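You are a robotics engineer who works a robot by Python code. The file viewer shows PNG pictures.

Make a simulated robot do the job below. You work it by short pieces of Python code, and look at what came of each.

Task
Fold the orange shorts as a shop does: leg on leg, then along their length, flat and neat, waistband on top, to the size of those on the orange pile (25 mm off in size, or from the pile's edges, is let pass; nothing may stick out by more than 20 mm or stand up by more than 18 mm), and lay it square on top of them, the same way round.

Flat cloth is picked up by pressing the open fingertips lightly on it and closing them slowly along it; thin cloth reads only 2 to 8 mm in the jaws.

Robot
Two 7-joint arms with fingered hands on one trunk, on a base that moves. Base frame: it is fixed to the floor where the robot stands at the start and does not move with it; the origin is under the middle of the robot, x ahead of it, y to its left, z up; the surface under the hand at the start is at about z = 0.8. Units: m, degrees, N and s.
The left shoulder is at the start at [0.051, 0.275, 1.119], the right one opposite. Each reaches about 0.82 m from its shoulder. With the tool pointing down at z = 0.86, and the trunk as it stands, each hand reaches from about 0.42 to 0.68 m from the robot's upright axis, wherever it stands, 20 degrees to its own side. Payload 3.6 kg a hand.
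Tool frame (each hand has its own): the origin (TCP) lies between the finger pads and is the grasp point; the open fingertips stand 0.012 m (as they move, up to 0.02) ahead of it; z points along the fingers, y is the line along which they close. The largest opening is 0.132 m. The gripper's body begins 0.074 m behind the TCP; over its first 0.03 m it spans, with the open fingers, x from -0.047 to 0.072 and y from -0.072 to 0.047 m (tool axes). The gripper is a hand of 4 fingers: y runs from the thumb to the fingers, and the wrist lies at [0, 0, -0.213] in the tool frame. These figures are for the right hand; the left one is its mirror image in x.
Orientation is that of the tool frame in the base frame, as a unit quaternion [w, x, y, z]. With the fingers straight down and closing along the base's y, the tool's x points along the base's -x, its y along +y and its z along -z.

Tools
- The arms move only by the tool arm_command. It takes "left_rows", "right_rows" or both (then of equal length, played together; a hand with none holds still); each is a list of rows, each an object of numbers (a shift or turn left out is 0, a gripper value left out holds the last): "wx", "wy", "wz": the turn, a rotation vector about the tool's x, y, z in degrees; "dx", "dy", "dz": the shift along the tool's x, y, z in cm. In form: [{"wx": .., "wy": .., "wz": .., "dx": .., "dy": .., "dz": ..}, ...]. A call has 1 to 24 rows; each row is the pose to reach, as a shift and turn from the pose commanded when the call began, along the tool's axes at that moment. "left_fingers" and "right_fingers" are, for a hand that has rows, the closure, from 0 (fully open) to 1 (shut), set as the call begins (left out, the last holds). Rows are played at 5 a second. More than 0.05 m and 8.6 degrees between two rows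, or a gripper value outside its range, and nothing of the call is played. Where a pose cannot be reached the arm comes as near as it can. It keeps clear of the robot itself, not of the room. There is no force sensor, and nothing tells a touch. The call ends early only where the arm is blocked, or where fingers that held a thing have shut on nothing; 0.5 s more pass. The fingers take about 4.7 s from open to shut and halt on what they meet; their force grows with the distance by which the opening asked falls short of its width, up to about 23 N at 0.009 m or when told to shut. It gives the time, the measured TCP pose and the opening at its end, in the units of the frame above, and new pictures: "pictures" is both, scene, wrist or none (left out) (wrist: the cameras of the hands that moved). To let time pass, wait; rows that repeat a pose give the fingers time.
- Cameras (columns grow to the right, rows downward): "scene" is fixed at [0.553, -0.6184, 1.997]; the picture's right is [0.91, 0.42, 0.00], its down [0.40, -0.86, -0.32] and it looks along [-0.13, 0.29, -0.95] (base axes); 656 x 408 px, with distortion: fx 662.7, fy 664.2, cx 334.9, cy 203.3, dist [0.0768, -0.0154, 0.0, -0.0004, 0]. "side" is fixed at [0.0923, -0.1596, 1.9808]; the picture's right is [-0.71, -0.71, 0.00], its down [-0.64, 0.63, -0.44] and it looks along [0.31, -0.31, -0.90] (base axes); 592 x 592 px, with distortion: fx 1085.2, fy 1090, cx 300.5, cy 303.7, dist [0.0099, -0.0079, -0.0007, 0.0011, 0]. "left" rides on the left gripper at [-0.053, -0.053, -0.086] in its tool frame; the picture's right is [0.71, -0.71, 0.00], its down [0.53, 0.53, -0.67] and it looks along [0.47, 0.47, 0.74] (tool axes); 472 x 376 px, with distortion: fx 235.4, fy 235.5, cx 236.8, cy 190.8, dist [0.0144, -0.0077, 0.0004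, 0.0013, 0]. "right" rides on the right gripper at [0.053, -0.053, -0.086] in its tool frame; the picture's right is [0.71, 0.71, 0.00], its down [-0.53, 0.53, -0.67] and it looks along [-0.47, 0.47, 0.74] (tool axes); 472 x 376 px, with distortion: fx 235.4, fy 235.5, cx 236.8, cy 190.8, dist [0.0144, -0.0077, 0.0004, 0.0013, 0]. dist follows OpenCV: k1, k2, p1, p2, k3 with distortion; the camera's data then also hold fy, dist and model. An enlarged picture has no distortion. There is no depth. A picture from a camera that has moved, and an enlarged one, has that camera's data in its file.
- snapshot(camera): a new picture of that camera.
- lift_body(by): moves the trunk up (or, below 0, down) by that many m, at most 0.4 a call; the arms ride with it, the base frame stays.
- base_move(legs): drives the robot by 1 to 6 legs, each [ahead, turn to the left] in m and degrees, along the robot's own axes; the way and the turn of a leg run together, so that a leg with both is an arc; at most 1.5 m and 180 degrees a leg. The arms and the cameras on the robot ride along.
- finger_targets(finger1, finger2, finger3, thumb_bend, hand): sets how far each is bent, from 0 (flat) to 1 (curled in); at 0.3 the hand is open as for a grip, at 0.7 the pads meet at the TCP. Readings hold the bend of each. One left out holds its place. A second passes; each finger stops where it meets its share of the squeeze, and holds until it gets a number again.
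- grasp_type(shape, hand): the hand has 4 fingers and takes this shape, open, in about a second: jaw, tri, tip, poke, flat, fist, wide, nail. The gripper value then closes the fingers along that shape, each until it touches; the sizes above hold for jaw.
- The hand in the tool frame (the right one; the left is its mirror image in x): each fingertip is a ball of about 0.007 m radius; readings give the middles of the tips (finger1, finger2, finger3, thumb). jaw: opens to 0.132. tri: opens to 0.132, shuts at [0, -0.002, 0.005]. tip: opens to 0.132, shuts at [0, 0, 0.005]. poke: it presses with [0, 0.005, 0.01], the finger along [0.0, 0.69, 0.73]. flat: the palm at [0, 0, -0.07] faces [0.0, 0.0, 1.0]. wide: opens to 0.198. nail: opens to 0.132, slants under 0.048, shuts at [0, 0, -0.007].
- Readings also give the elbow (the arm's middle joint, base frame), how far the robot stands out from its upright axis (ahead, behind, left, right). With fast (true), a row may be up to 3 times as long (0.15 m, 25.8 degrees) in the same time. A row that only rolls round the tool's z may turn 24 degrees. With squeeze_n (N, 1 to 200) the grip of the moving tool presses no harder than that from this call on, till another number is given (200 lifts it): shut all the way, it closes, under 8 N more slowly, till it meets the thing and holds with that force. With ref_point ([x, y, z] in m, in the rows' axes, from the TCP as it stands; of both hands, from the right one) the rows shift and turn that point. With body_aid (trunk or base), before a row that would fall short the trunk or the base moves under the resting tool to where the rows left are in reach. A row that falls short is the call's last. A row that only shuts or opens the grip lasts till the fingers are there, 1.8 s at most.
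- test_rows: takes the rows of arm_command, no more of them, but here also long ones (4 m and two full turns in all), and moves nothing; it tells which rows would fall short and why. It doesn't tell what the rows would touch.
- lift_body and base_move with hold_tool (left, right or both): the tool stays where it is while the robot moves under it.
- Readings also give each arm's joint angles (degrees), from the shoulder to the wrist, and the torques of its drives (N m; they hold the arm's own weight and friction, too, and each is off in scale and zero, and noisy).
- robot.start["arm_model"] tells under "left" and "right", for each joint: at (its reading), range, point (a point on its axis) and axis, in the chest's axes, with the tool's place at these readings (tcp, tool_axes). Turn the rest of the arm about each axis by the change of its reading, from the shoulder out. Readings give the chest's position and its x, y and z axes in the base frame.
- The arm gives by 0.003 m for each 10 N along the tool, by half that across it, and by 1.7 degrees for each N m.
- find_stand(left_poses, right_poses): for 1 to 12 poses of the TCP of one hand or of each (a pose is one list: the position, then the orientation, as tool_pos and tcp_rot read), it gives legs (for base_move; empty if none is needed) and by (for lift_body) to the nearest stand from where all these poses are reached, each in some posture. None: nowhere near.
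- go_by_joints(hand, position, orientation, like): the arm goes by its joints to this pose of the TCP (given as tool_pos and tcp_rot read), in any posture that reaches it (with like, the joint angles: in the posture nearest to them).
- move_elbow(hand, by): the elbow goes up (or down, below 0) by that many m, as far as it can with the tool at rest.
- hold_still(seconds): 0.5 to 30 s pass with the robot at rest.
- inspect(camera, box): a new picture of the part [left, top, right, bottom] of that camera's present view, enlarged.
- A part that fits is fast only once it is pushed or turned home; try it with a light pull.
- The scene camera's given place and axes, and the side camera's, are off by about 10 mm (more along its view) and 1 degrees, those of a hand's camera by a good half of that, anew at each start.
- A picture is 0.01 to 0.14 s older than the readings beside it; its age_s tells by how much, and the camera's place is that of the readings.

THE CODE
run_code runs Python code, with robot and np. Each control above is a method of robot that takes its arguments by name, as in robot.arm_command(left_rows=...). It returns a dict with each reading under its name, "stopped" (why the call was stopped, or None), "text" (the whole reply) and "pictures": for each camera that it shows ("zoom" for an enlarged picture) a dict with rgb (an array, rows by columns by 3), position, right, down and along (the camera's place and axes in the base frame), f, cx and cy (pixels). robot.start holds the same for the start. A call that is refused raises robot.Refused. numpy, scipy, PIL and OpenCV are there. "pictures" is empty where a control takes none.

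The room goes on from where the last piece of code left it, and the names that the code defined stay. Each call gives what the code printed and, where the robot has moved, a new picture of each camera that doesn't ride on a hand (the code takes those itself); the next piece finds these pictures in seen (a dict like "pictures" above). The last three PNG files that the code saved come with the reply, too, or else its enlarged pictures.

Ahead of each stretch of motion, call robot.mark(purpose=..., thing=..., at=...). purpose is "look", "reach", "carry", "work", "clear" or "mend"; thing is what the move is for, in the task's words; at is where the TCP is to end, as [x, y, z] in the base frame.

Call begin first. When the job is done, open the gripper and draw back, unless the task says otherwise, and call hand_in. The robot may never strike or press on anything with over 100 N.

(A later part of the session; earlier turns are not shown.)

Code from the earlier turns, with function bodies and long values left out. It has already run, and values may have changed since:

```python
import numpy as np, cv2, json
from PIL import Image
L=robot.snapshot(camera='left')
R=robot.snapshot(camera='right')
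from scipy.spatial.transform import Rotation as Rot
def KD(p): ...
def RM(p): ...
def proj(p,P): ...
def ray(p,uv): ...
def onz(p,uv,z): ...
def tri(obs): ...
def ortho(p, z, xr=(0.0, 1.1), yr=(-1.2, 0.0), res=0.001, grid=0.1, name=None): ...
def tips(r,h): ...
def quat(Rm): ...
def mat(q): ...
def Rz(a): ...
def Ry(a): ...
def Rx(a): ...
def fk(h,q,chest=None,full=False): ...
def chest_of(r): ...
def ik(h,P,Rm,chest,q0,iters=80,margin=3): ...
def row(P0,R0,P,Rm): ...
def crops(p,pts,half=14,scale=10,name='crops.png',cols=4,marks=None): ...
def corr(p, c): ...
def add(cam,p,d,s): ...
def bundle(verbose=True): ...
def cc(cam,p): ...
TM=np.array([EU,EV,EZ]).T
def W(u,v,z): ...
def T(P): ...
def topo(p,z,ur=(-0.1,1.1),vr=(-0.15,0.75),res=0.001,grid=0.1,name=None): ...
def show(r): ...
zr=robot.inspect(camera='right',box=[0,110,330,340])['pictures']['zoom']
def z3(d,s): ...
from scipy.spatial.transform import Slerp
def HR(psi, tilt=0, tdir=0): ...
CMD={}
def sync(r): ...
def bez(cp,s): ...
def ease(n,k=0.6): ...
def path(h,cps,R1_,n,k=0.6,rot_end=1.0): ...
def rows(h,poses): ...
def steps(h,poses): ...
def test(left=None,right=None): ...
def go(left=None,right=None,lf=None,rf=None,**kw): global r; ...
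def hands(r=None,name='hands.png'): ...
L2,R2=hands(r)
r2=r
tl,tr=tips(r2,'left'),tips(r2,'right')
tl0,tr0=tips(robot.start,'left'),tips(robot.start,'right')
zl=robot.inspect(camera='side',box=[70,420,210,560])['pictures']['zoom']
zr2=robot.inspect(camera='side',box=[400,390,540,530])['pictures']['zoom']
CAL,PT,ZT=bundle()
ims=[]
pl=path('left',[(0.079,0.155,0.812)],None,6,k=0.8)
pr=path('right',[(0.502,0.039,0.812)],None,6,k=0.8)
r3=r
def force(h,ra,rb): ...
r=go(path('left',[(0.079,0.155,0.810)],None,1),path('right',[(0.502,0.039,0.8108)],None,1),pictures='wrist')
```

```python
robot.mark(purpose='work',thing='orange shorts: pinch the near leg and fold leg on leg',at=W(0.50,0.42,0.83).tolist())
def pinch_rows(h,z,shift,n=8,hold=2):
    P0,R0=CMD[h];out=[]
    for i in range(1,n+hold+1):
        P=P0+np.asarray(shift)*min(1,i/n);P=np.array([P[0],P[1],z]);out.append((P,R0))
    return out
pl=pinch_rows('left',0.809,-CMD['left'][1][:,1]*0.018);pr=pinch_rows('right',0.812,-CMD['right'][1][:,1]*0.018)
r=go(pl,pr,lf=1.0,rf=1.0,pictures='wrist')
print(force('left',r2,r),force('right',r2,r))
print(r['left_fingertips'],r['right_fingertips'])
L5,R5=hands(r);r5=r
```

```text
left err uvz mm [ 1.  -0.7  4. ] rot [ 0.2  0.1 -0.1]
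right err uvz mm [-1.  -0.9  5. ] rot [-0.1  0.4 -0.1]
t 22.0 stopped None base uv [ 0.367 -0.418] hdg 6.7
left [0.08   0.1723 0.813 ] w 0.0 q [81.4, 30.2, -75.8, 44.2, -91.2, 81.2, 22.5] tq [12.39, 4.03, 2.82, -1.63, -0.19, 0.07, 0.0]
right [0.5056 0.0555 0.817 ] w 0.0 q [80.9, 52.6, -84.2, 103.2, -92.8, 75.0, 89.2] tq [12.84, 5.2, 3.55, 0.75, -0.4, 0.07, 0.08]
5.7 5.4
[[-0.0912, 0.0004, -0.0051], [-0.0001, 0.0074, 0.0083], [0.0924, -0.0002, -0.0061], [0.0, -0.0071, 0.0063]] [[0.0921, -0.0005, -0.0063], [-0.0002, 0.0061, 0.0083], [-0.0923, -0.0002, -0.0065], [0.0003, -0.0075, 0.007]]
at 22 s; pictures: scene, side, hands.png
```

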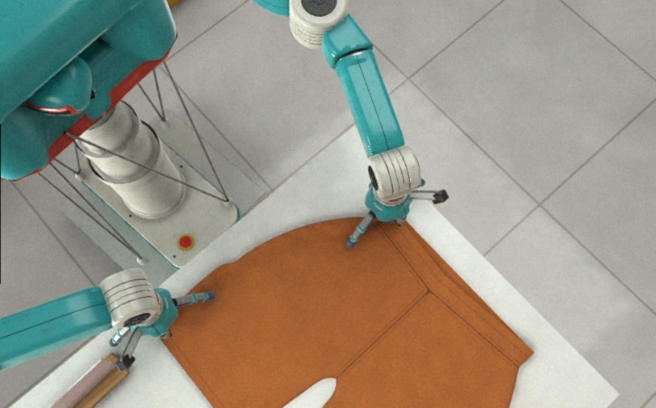

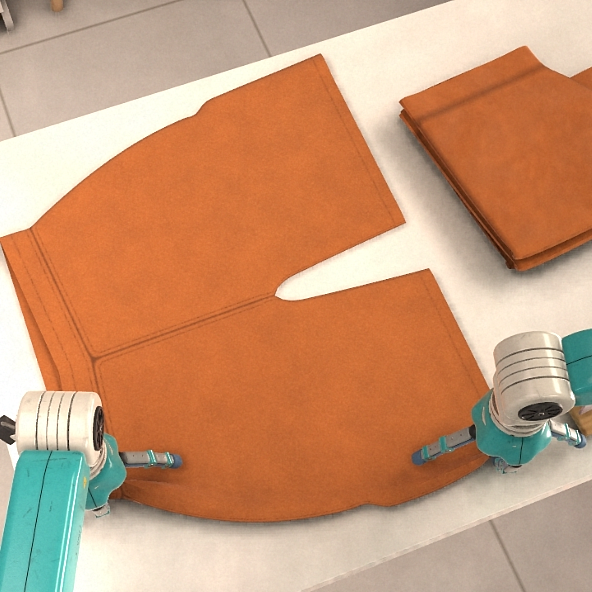

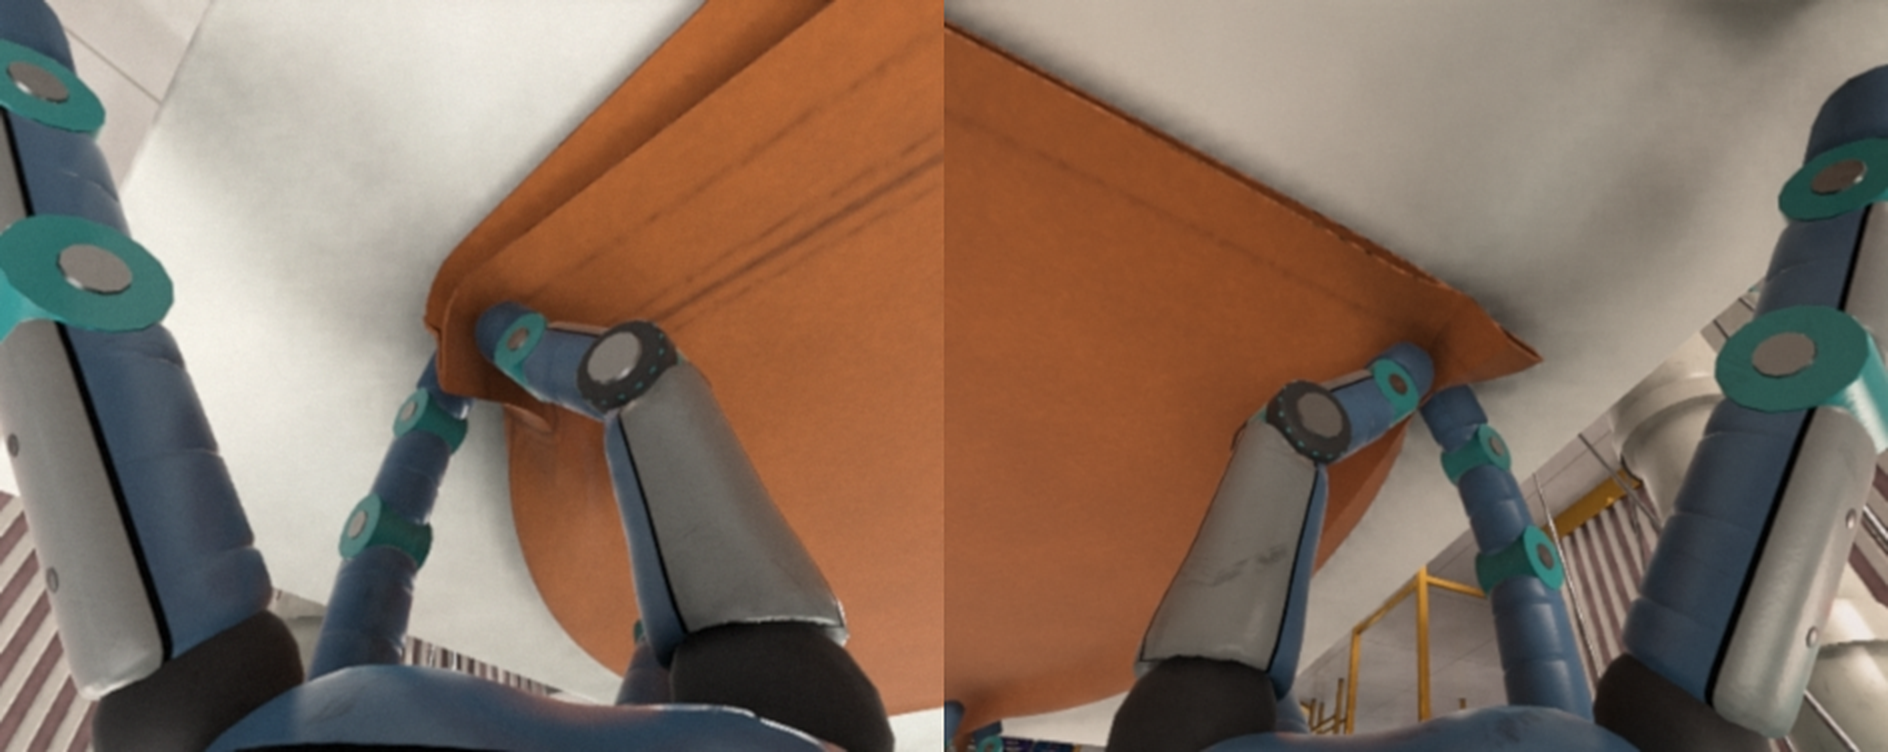

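```python
RL,RR=0.161,0.275
def arc(al,c,uL=0.080,uR=0.503):
    a=np.radians(al)
    return (W(uL,c-RL*np.cos(a),0.813+RL*np.sin(a)),CMD['left'][1]),(W(uR,c-RR*np.cos(a),0.816+RR*np.sin(a)),CMD['right'][1])
e=ease(8,0.7)
ps=[arc(25*s,0.332-0.03*s*s) for s in e];pl=[p[0] for p in ps];pr=[p[1] for p in ps]
test(pl,pr)
r=go(pl,pr,pictures='wrist');L6,R6=hands(r)
```

```text
left max step [0.012 0.   ]
right max step [0.02 0.  ]
every row is in reach
left fingertips at the last pose, as now bent (base frame): [[0.505, -0.152, 0.884], [0.463, -0.23, 0.874], [0.435, -0.314, 0.884], [0.476, -0.236, 0.876]]
right fingertips at the last pose, as now bent (base frame): [[0.154, -0.65, 0.937], [0.204, -0.577, 0.926], [0.263, -0.512, 0.937], [0.214, -0.585, 0.927]]
left err uvz mm [ 0.5 -0.3  1.1] rot [ 0.   0.3 -0.1]
right err uvz mm [-0.2  0.1  1.9] rot [-0.1  0.1 -0.2]
t 24.4 stopped None base uv [ 0.367 -0.418] hdg 6.7
left [0.0805 0.1558 0.8821] w 0.0 q [85.7, 38.0, -74.2, 57.2, -89.1, 87.4, 29.1] tq [15.42, 4.8, 4.89, -1.76, -0.07, 0.06, 0.0]
right [0.5028 0.0529 0.9341] w 0.0 q [91.7, 57.2, -78.2, 105.7, -81.0, 85.0, 89.0] tq [14.47, 4.72, 5.71, 0.22, 0.06, 0.24, 0.05]
at 25 s; pictures: scene, side, hands.png
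```

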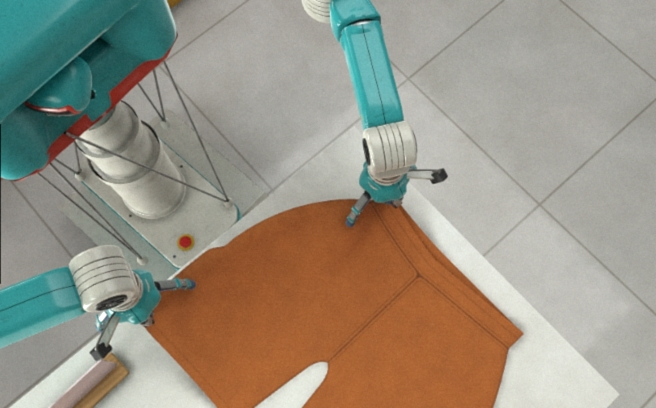

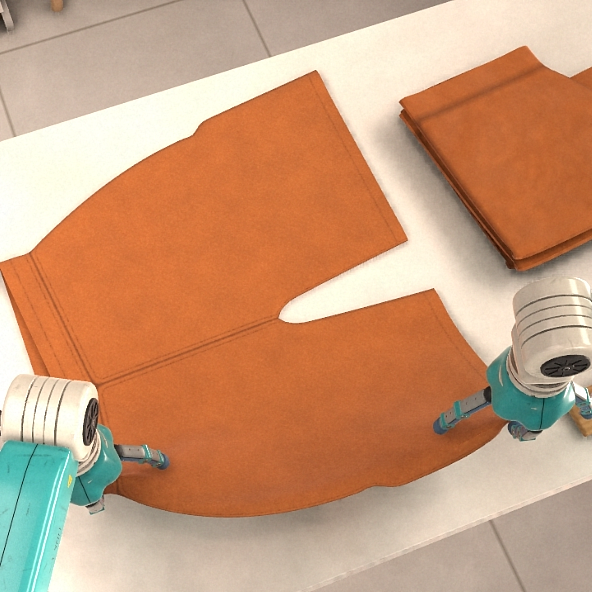

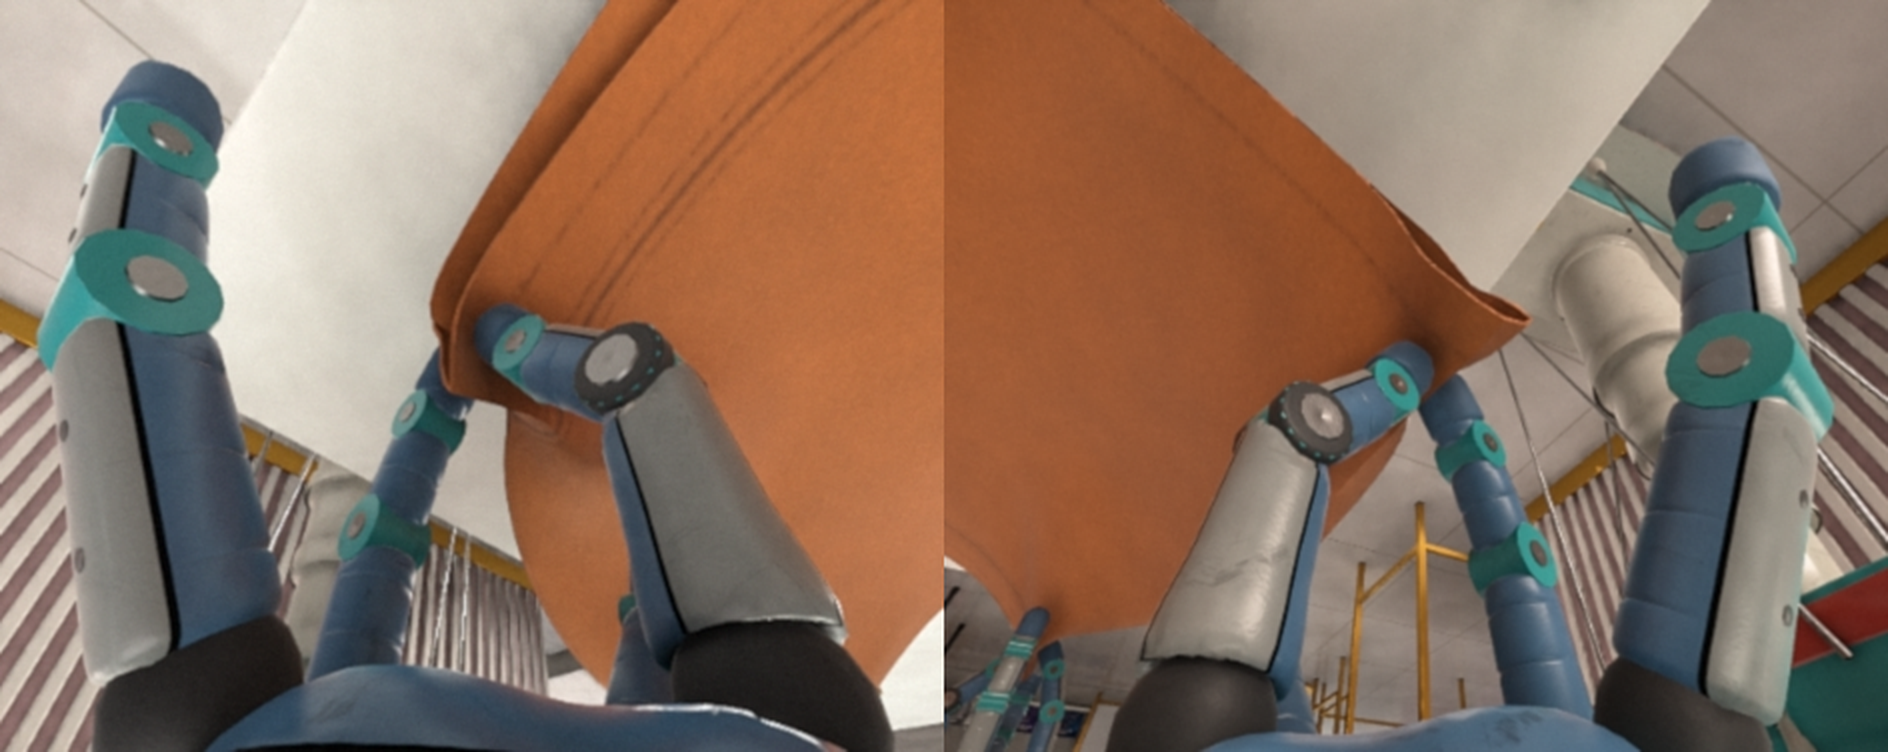

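```python
print(r['left_fingertips'],r['left_bend'],r['right_fingertips'],r['right_bend'])
def views(z=None,ur=(-0.1,0.8),vr=(-0.15,0.7),name='top.png',res=0.001):
    z=ZT+0.004 if z is None else z
    a=robot.snapshot(camera='side')['pictures']['side'];b=robot.snapshot(camera='scene')['pictures']['scene']
    Image.fromarray(np.hstack([topo(cc('side',a),z,ur,vr,res),topo(cc('scene',b),z,ur,vr,res)])).save(name);return a,b
a,b=views()
```

```text
[[-0.0751, -0.0004, 0.0048], [-0.0001, 0.0074, 0.0083], [0.0756, 0.0002, 0.0038], [-0.0001, -0.006, 0.0065]] [0.28, 0.68, 0.28, 0.7] [[0.0747, -0.0005, 0.004], [-0.0002, 0.0061, 0.0083], [-0.0757, 0.0003, 0.0038], [-0.0008, -0.0072, 0.0052]] [0.28, 0.68, 0.27, 0.7]
at 25 s; pictures: top.png
```

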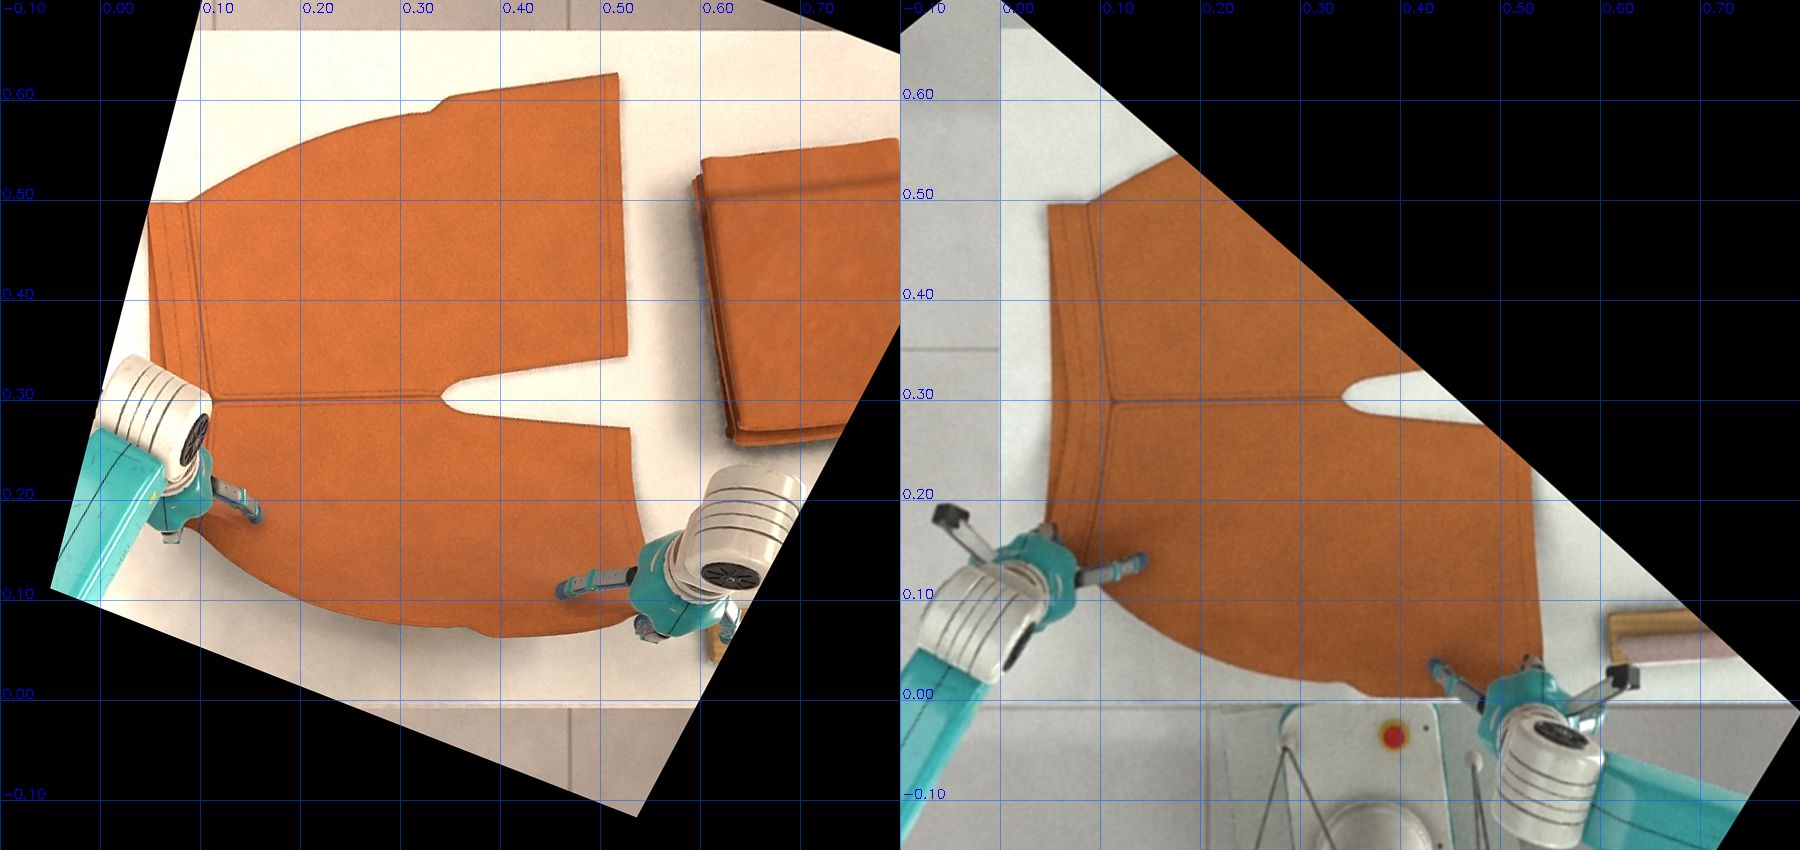

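```python
def arc2(al,cL,cR,uL,uR):
    a=np.radians(al)
    return (W(uL,cL-RL*np.cos(a),0.813+RL*np.sin(a)),CMD['left'][1]),(W(uR,cR-RR*np.cos(a),0.816+RR*np.sin(a)),CMD['right'][1])
e=ease(20,0.6)
ps=[arc2(25+27*s,0.302-0.177*s,0.302-0.190*s,0.080+0.018*s,0.503+0.012*s*s) for s in e];pl=[p[0] for p in ps];pr=[p[1] for p in ps]
print(T(pl[-1][0]),T(pr[-1][0]))
test(pl,pr)
```

```text
[0.098      0.0258785  0.93986973] [ 0.515      -0.05730691  1.03270296]
left max step [0.009 0.   ]
right max step [0.01 0.  ]
every row is in reach
left fingertips at the last pose, as now bent (base frame): [[0.373, -0.129, 0.937], [0.337, -0.196, 0.933], [0.314, -0.267, 0.937], [0.349, -0.201, 0.935]]
right fingertips at the last pose, as now bent (base frame): [[0.056, -0.608, 1.03], [0.098, -0.545, 1.026], [0.15, -0.489, 1.03], [0.107, -0.552, 1.028]]
at 25 s; pictures: scene, side
```

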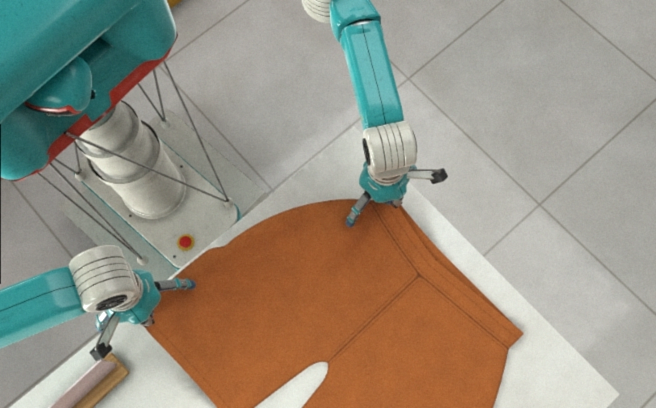

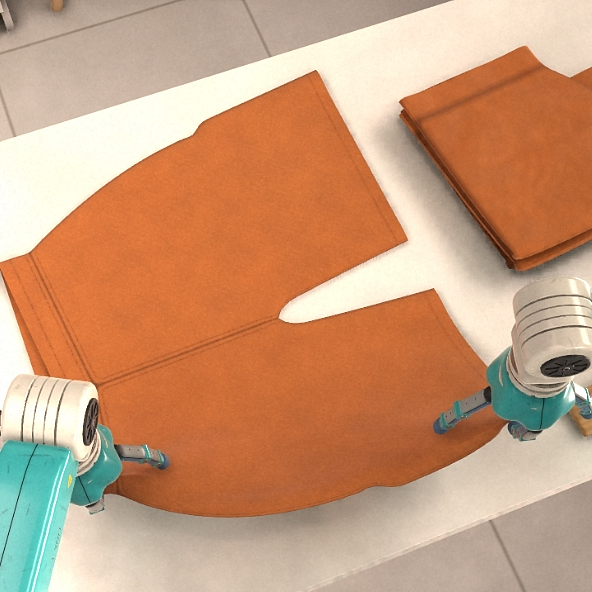

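```python
r=go(pl,pr,pictures='wrist');L7,R7=hands(r);a,b=views()
```

```text
left err uvz mm [ 0.1 -1.   0.6] rot [-0.3 -0.1 -0.1]
right err uvz mm [-0.3  0.3  1.9] rot [-0.  -0.  -0.2]
t 29.0 stopped None base uv [ 0.367 -0.418] hdg 6.7
left [0.0981 0.0249 0.9405] w 0.0 q [85.5, 57.8, -69.7, 101.0, -83.8, 91.3, 54.4] tq [12.4, 4.51, 5.99, -1.81, -0.04, 0.06, 0.06]
right [ 0.5147 -0.0571  1.0346] w 0.0 q [101.9, 66.8, -68.8, 125.3, -65.4, 91.9, 103.9] tq [12.34, 3.38, 4.64, -1.27, 0.13, 0.2, 0.0]
at 30 s; pictures: scene, side, hands.png, top.png
```

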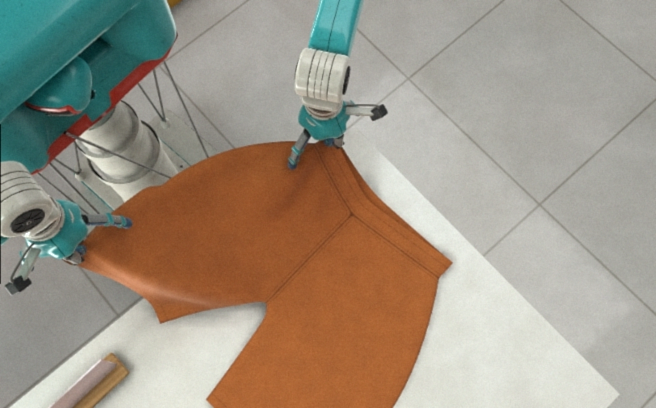

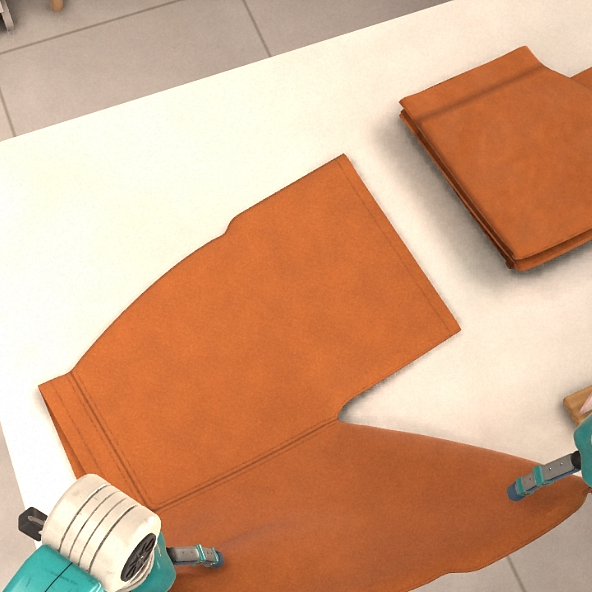

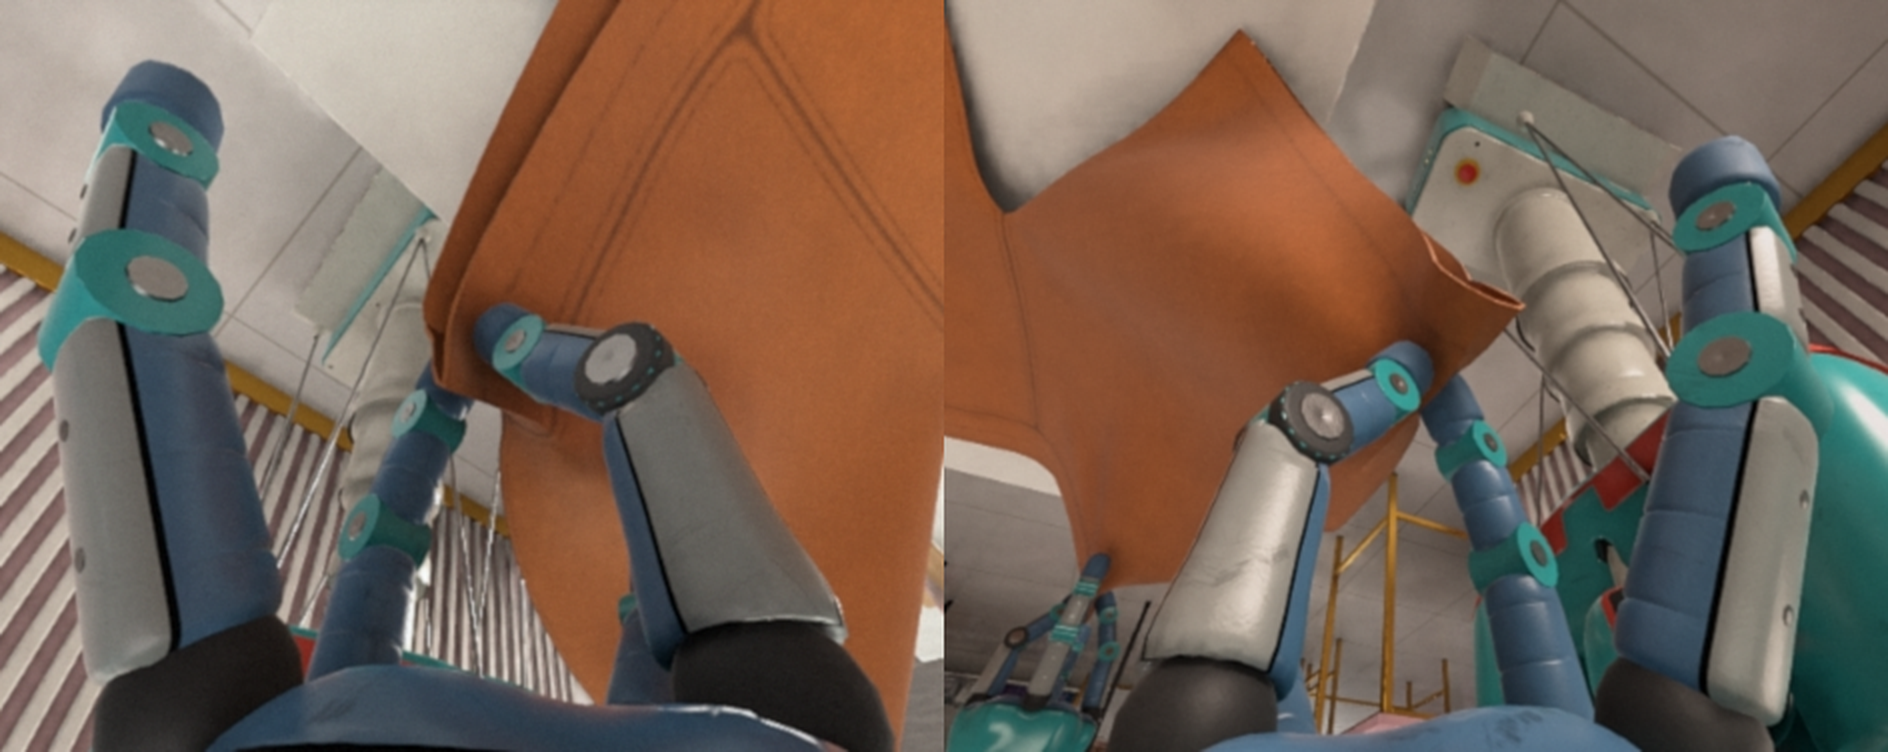

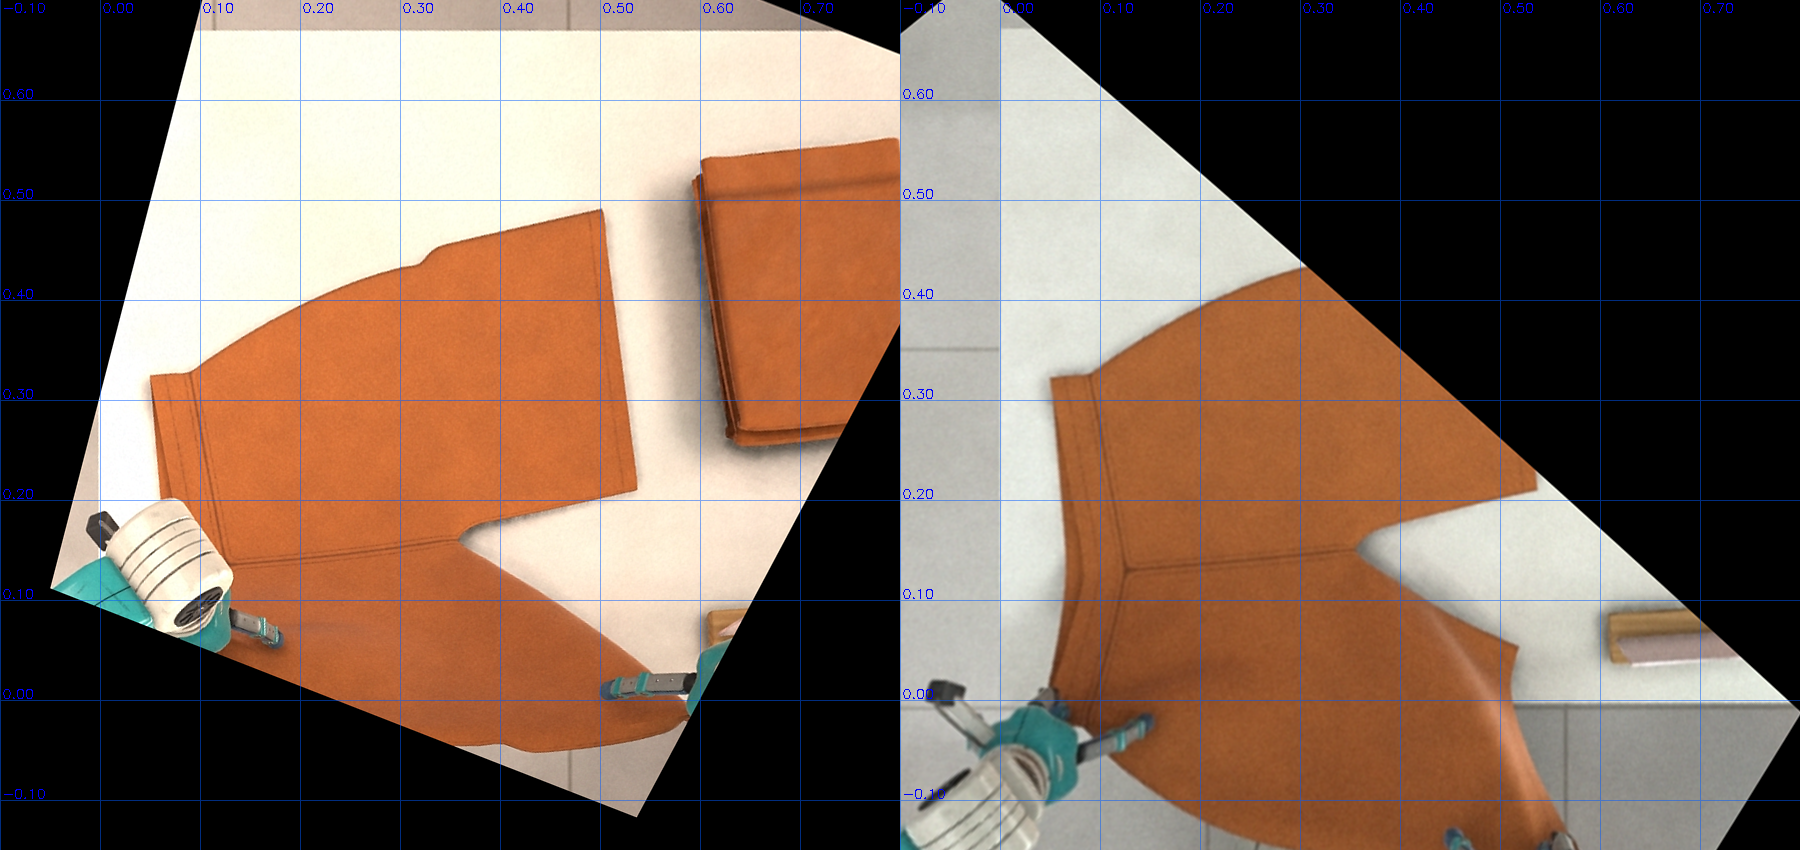

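```python
X,e=tri([(cc('right',zr),np.array((1322,245))/3),(cc('right',R2),((1418-944)/2,520/2))]);print('leg foot',T(X).round(3),e,T(onz(cc('right',R2),((1418-944)/2,520/2),0)[0]).round(3))
FA=np.radians(6.6);FO=np.array([0.0735,0.128]);fa=np.array([np.cos(FA),np.sin(FA)]);fb=np.array([-np.sin(FA),np.cos(FA)])
def F(a,b,z): p=FO+a*fa+b*fb; return W(p[0],p[1],z)
def Fi(P): t=T(P); d=t[:2]-FO; return np.array([d@fa,d@fb,t[2]])
def polar(h):
    a,b,z=Fi(CMD[h][0]);return np.array([a,np.hypot(b,z-0.813),np.degrees(np.arctan2(z-0.813,-b))])
def foldpath(h,end,Rend,n,k=0.6):
    s0=polar(h);sl=Slerp([0,1],Rot.from_matrix([CMD[h][1],Rend]));out=[]
    for s in ease(n,k):
        s2=1-(1-s)**2
        a,rr=s0[:2]+(np.array(end[:2])-s0[:2])*s2;al=np.radians(s0[2]+(end[2]-s0[2])*s)
        out.append((F(a,-rr*np.cos(al),0.813+rr*np.sin(al)),sl(s).as_matrix()))
    return out
print(polar('left'),polar('right'))
pl=foldpath('left',(0.022,0.157,98),HR(186.6),14);pr=foldpath('right',(0.443,0.280,96),HR(180),14)
print(T(pl[-1][0]),T(pr[-1][0]),np.linalg.norm(pl[-1][0]-pr[-1][0]))
test(pl,pr)
```

```text
leg foot [ 0.535 -0.012  0.832] [0.0854, 0.0854] [-0.734 -0.686 -0.   ]
[1.26000788e-02 1.64213937e-01 5.05868691e+01] [ 0.41727543  0.32157659 43.09465737]
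[0.0928428  0.15223399 0.96847209] [0.51020016 0.20799116 1.09146613] 0.43866109753257254
left max step [0.012 0.61 ]
right max step [0.025 1.386]
every row is in reach
left fingertips at the last pose, as now bent (base frame): [[0.483, -0.171, 0.965], [0.454, -0.241, 0.961], [0.44, -0.315, 0.966], [0.467, -0.245, 0.964]]
right fingertips at the last pose, as now bent (base frame): [[0.319, -0.718, 1.089], [0.343, -0.646, 1.085], [0.378, -0.579, 1.089], [0.354, -0.651, 1.087]]
at 30 s; pictures: scene, side
```

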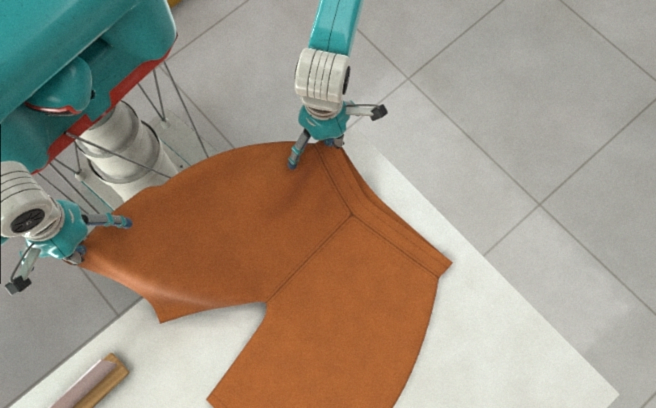

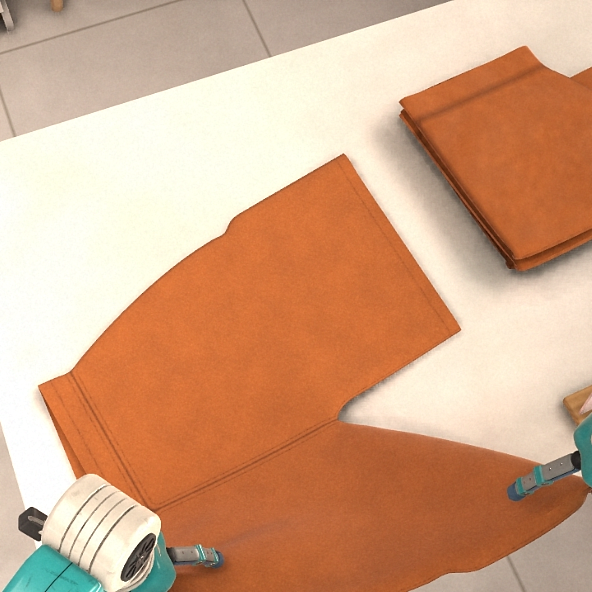

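```python
r=go(pl,pr,pictures='wrist');L8,R8=hands(r);a,b=views()
```

```text
left err uvz mm [ 0.4 -0.5  0.8] rot [-0.1 -0.1 -0.2]
right err uvz mm [ 0.1 -0.1  1.5] rot [ 0.1 -0.1 -0.2]
t 32.8 stopped None base uv [ 0.367 -0.418] hdg 6.6
left [0.0933 0.1517 0.9693] w 0.0 q [93.4, 39.4, -71.6, 57.4, -85.6, 95.7, 36.9] tq [14.61, 5.45, 4.82, -1.3, -0.16, -0.16, 0.12]
right [0.5103 0.2079 1.093 ] w 0.0 q [107.8, 35.7, -75.1, 38.3, -80.0, 106.1, 33.9] tq [18.81, 4.86, 2.75, 0.0, -0.2, -0.04, 0.04]
at 35 s; pictures: scene, side, hands.png, top.png
```

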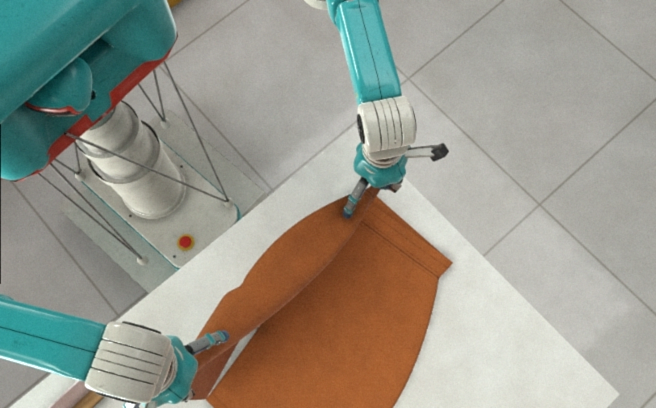

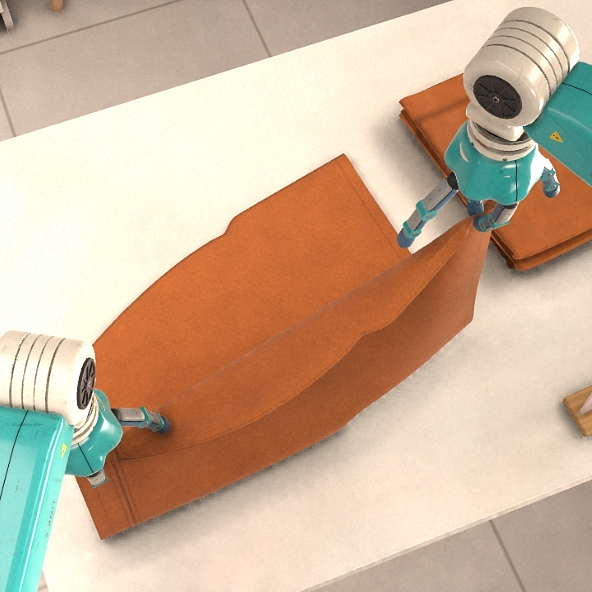

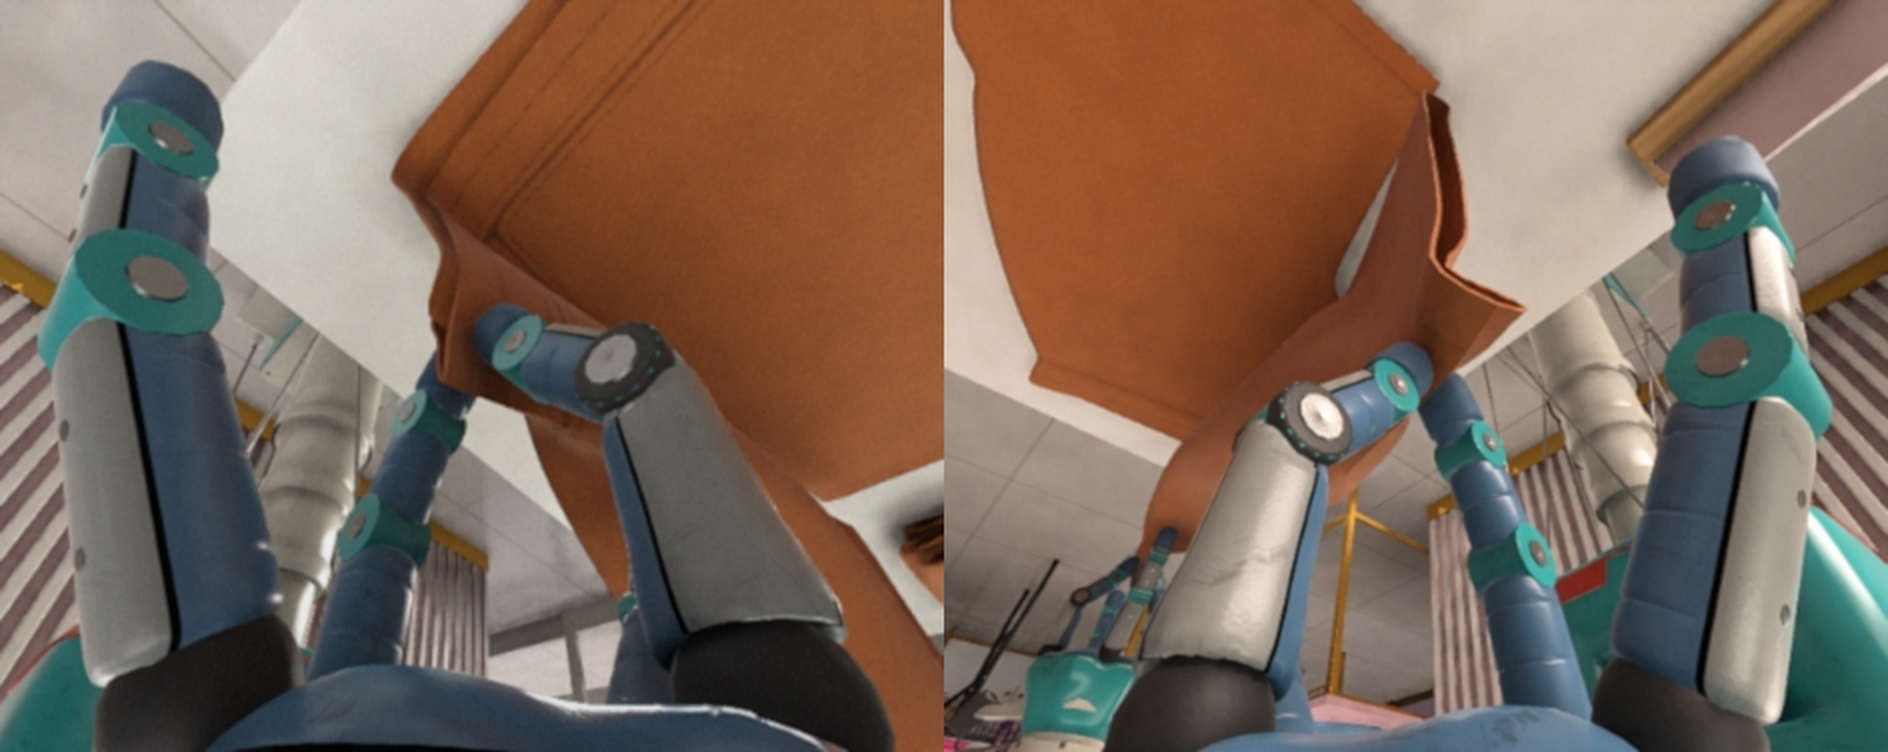

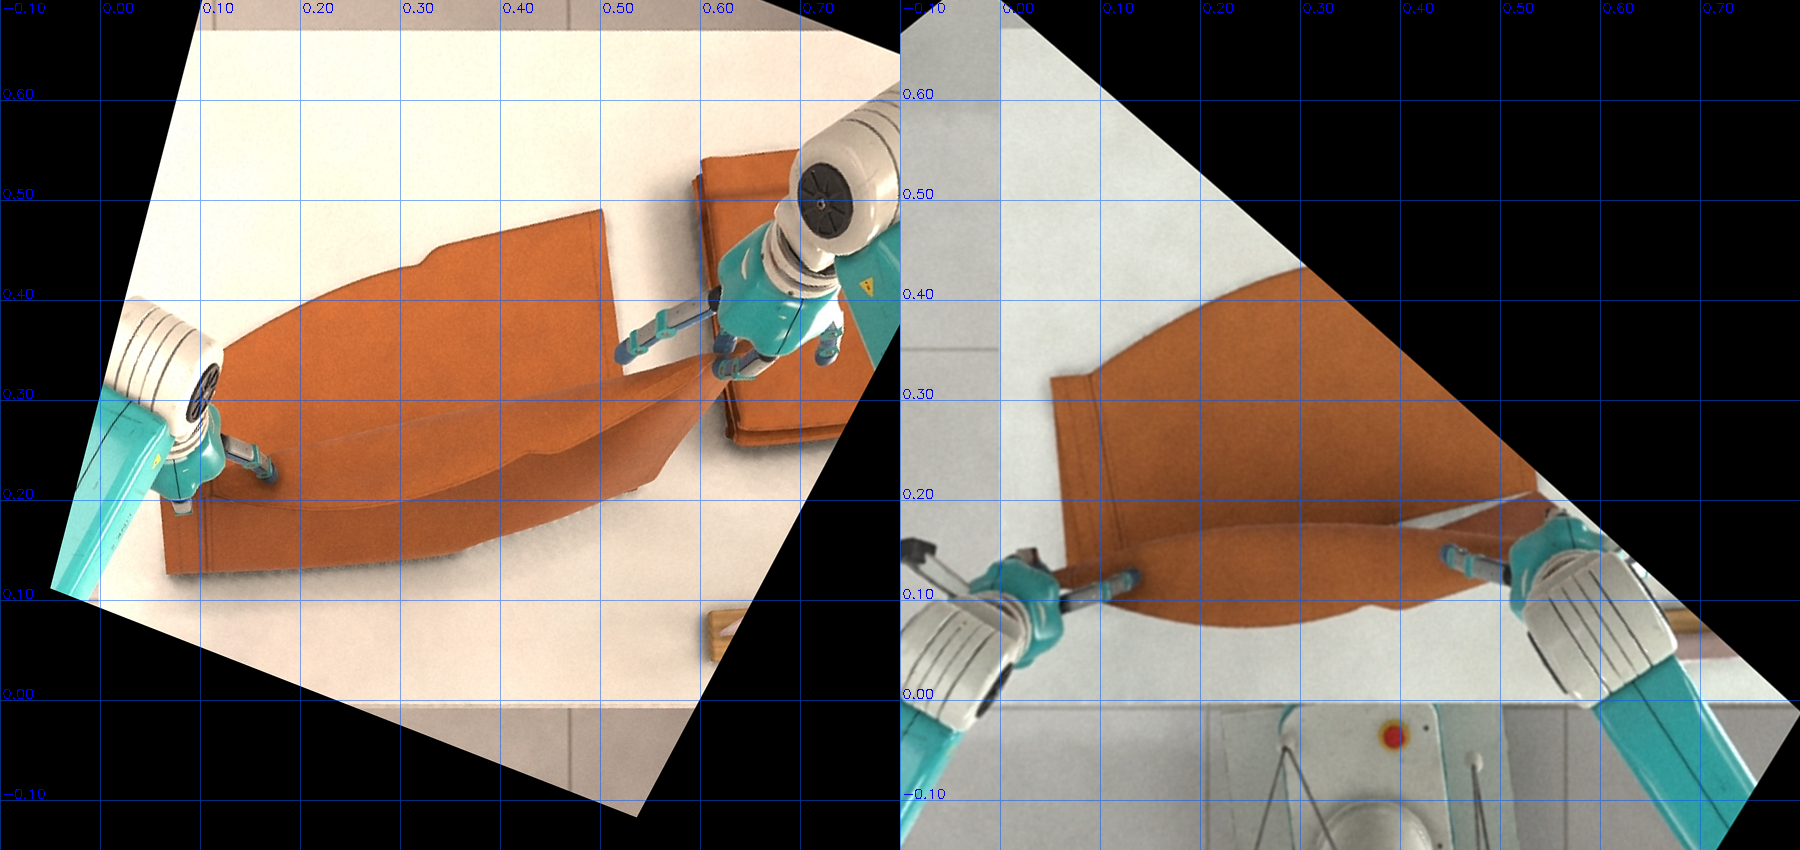

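```python
r=robot.base_move(legs=[[0.195,0],[0.03,9]],hold_tool='both');show(r);print(r['text'][:400]);print(r['stands out'],r['chest position'],r['left_elbow'],r['right_elbow'])
for h in('left','right'):print(((np.array(r[h+'_tool_pos'])-CMD[h][0])@TM*1000).round(1),np.degrees(Rot.from_matrix(mat(r[h+'_tcp_rot'])@CMD[h][1].T).as_rotvec()@TM).round(1))
hands();a,b=views()
```

```text
t 41.2 stopped None base uv [ 0.35  -0.193] hdg 15.8
left [0.0925 0.1497 0.9691] w 0.0 q [90.6, 54.2, -67.9, 113.9, -79.4, 92.8, 70.5] tq [12.07, 3.42, 5.52, -2.31, -0.13, 0.0, 0.04]
right [0.5093 0.206  1.0933] w 0.0 q [103.7, 79.9, -64.5, 121.1, -58.6, 100.7, 83.8] tq [10.43, 2.25, 4.75, -1.24, -0.06, 0.09, 0.05]
time_s: 41.2
left_tool_pos: [0.4599, -0.2422, 0.9691]
left_tcp_rot: [-0.002, -0.6, 0.8, 0.001]
left_gripper_width: 0.0
left_shape: tip
left_bend: [0.28, 0.68, 0.28, 0.7]
left_fingertips: [[-0.0751, -0.0004, 0.0048], [0.0008, 0.008, 0.0077], [0.0756, 0.0002, 0.0038], [-0.0001, -0.006, 0.0065]]
left_joint angles: [90.6, 54.2, -67.9, 113.9, -79.4, 92.8, 70.5]
left_joint torques: [12.07, 3.42, 5.52, -
[0.49, 0.26, 0.49, 0.58] [0.0533, -0.3444, 1.0965] [0.4141, 0.0429, 1.1651] [0.1879, -0.8802, 1.24]
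[-0.4 -2.5  0.6] [-0.2 -0.1  0.3]
[-0.9 -2.   1.8] [ 0.1 -0.1  0.5]
at 43 s; pictures: scene, side, hands.png, top.png
```

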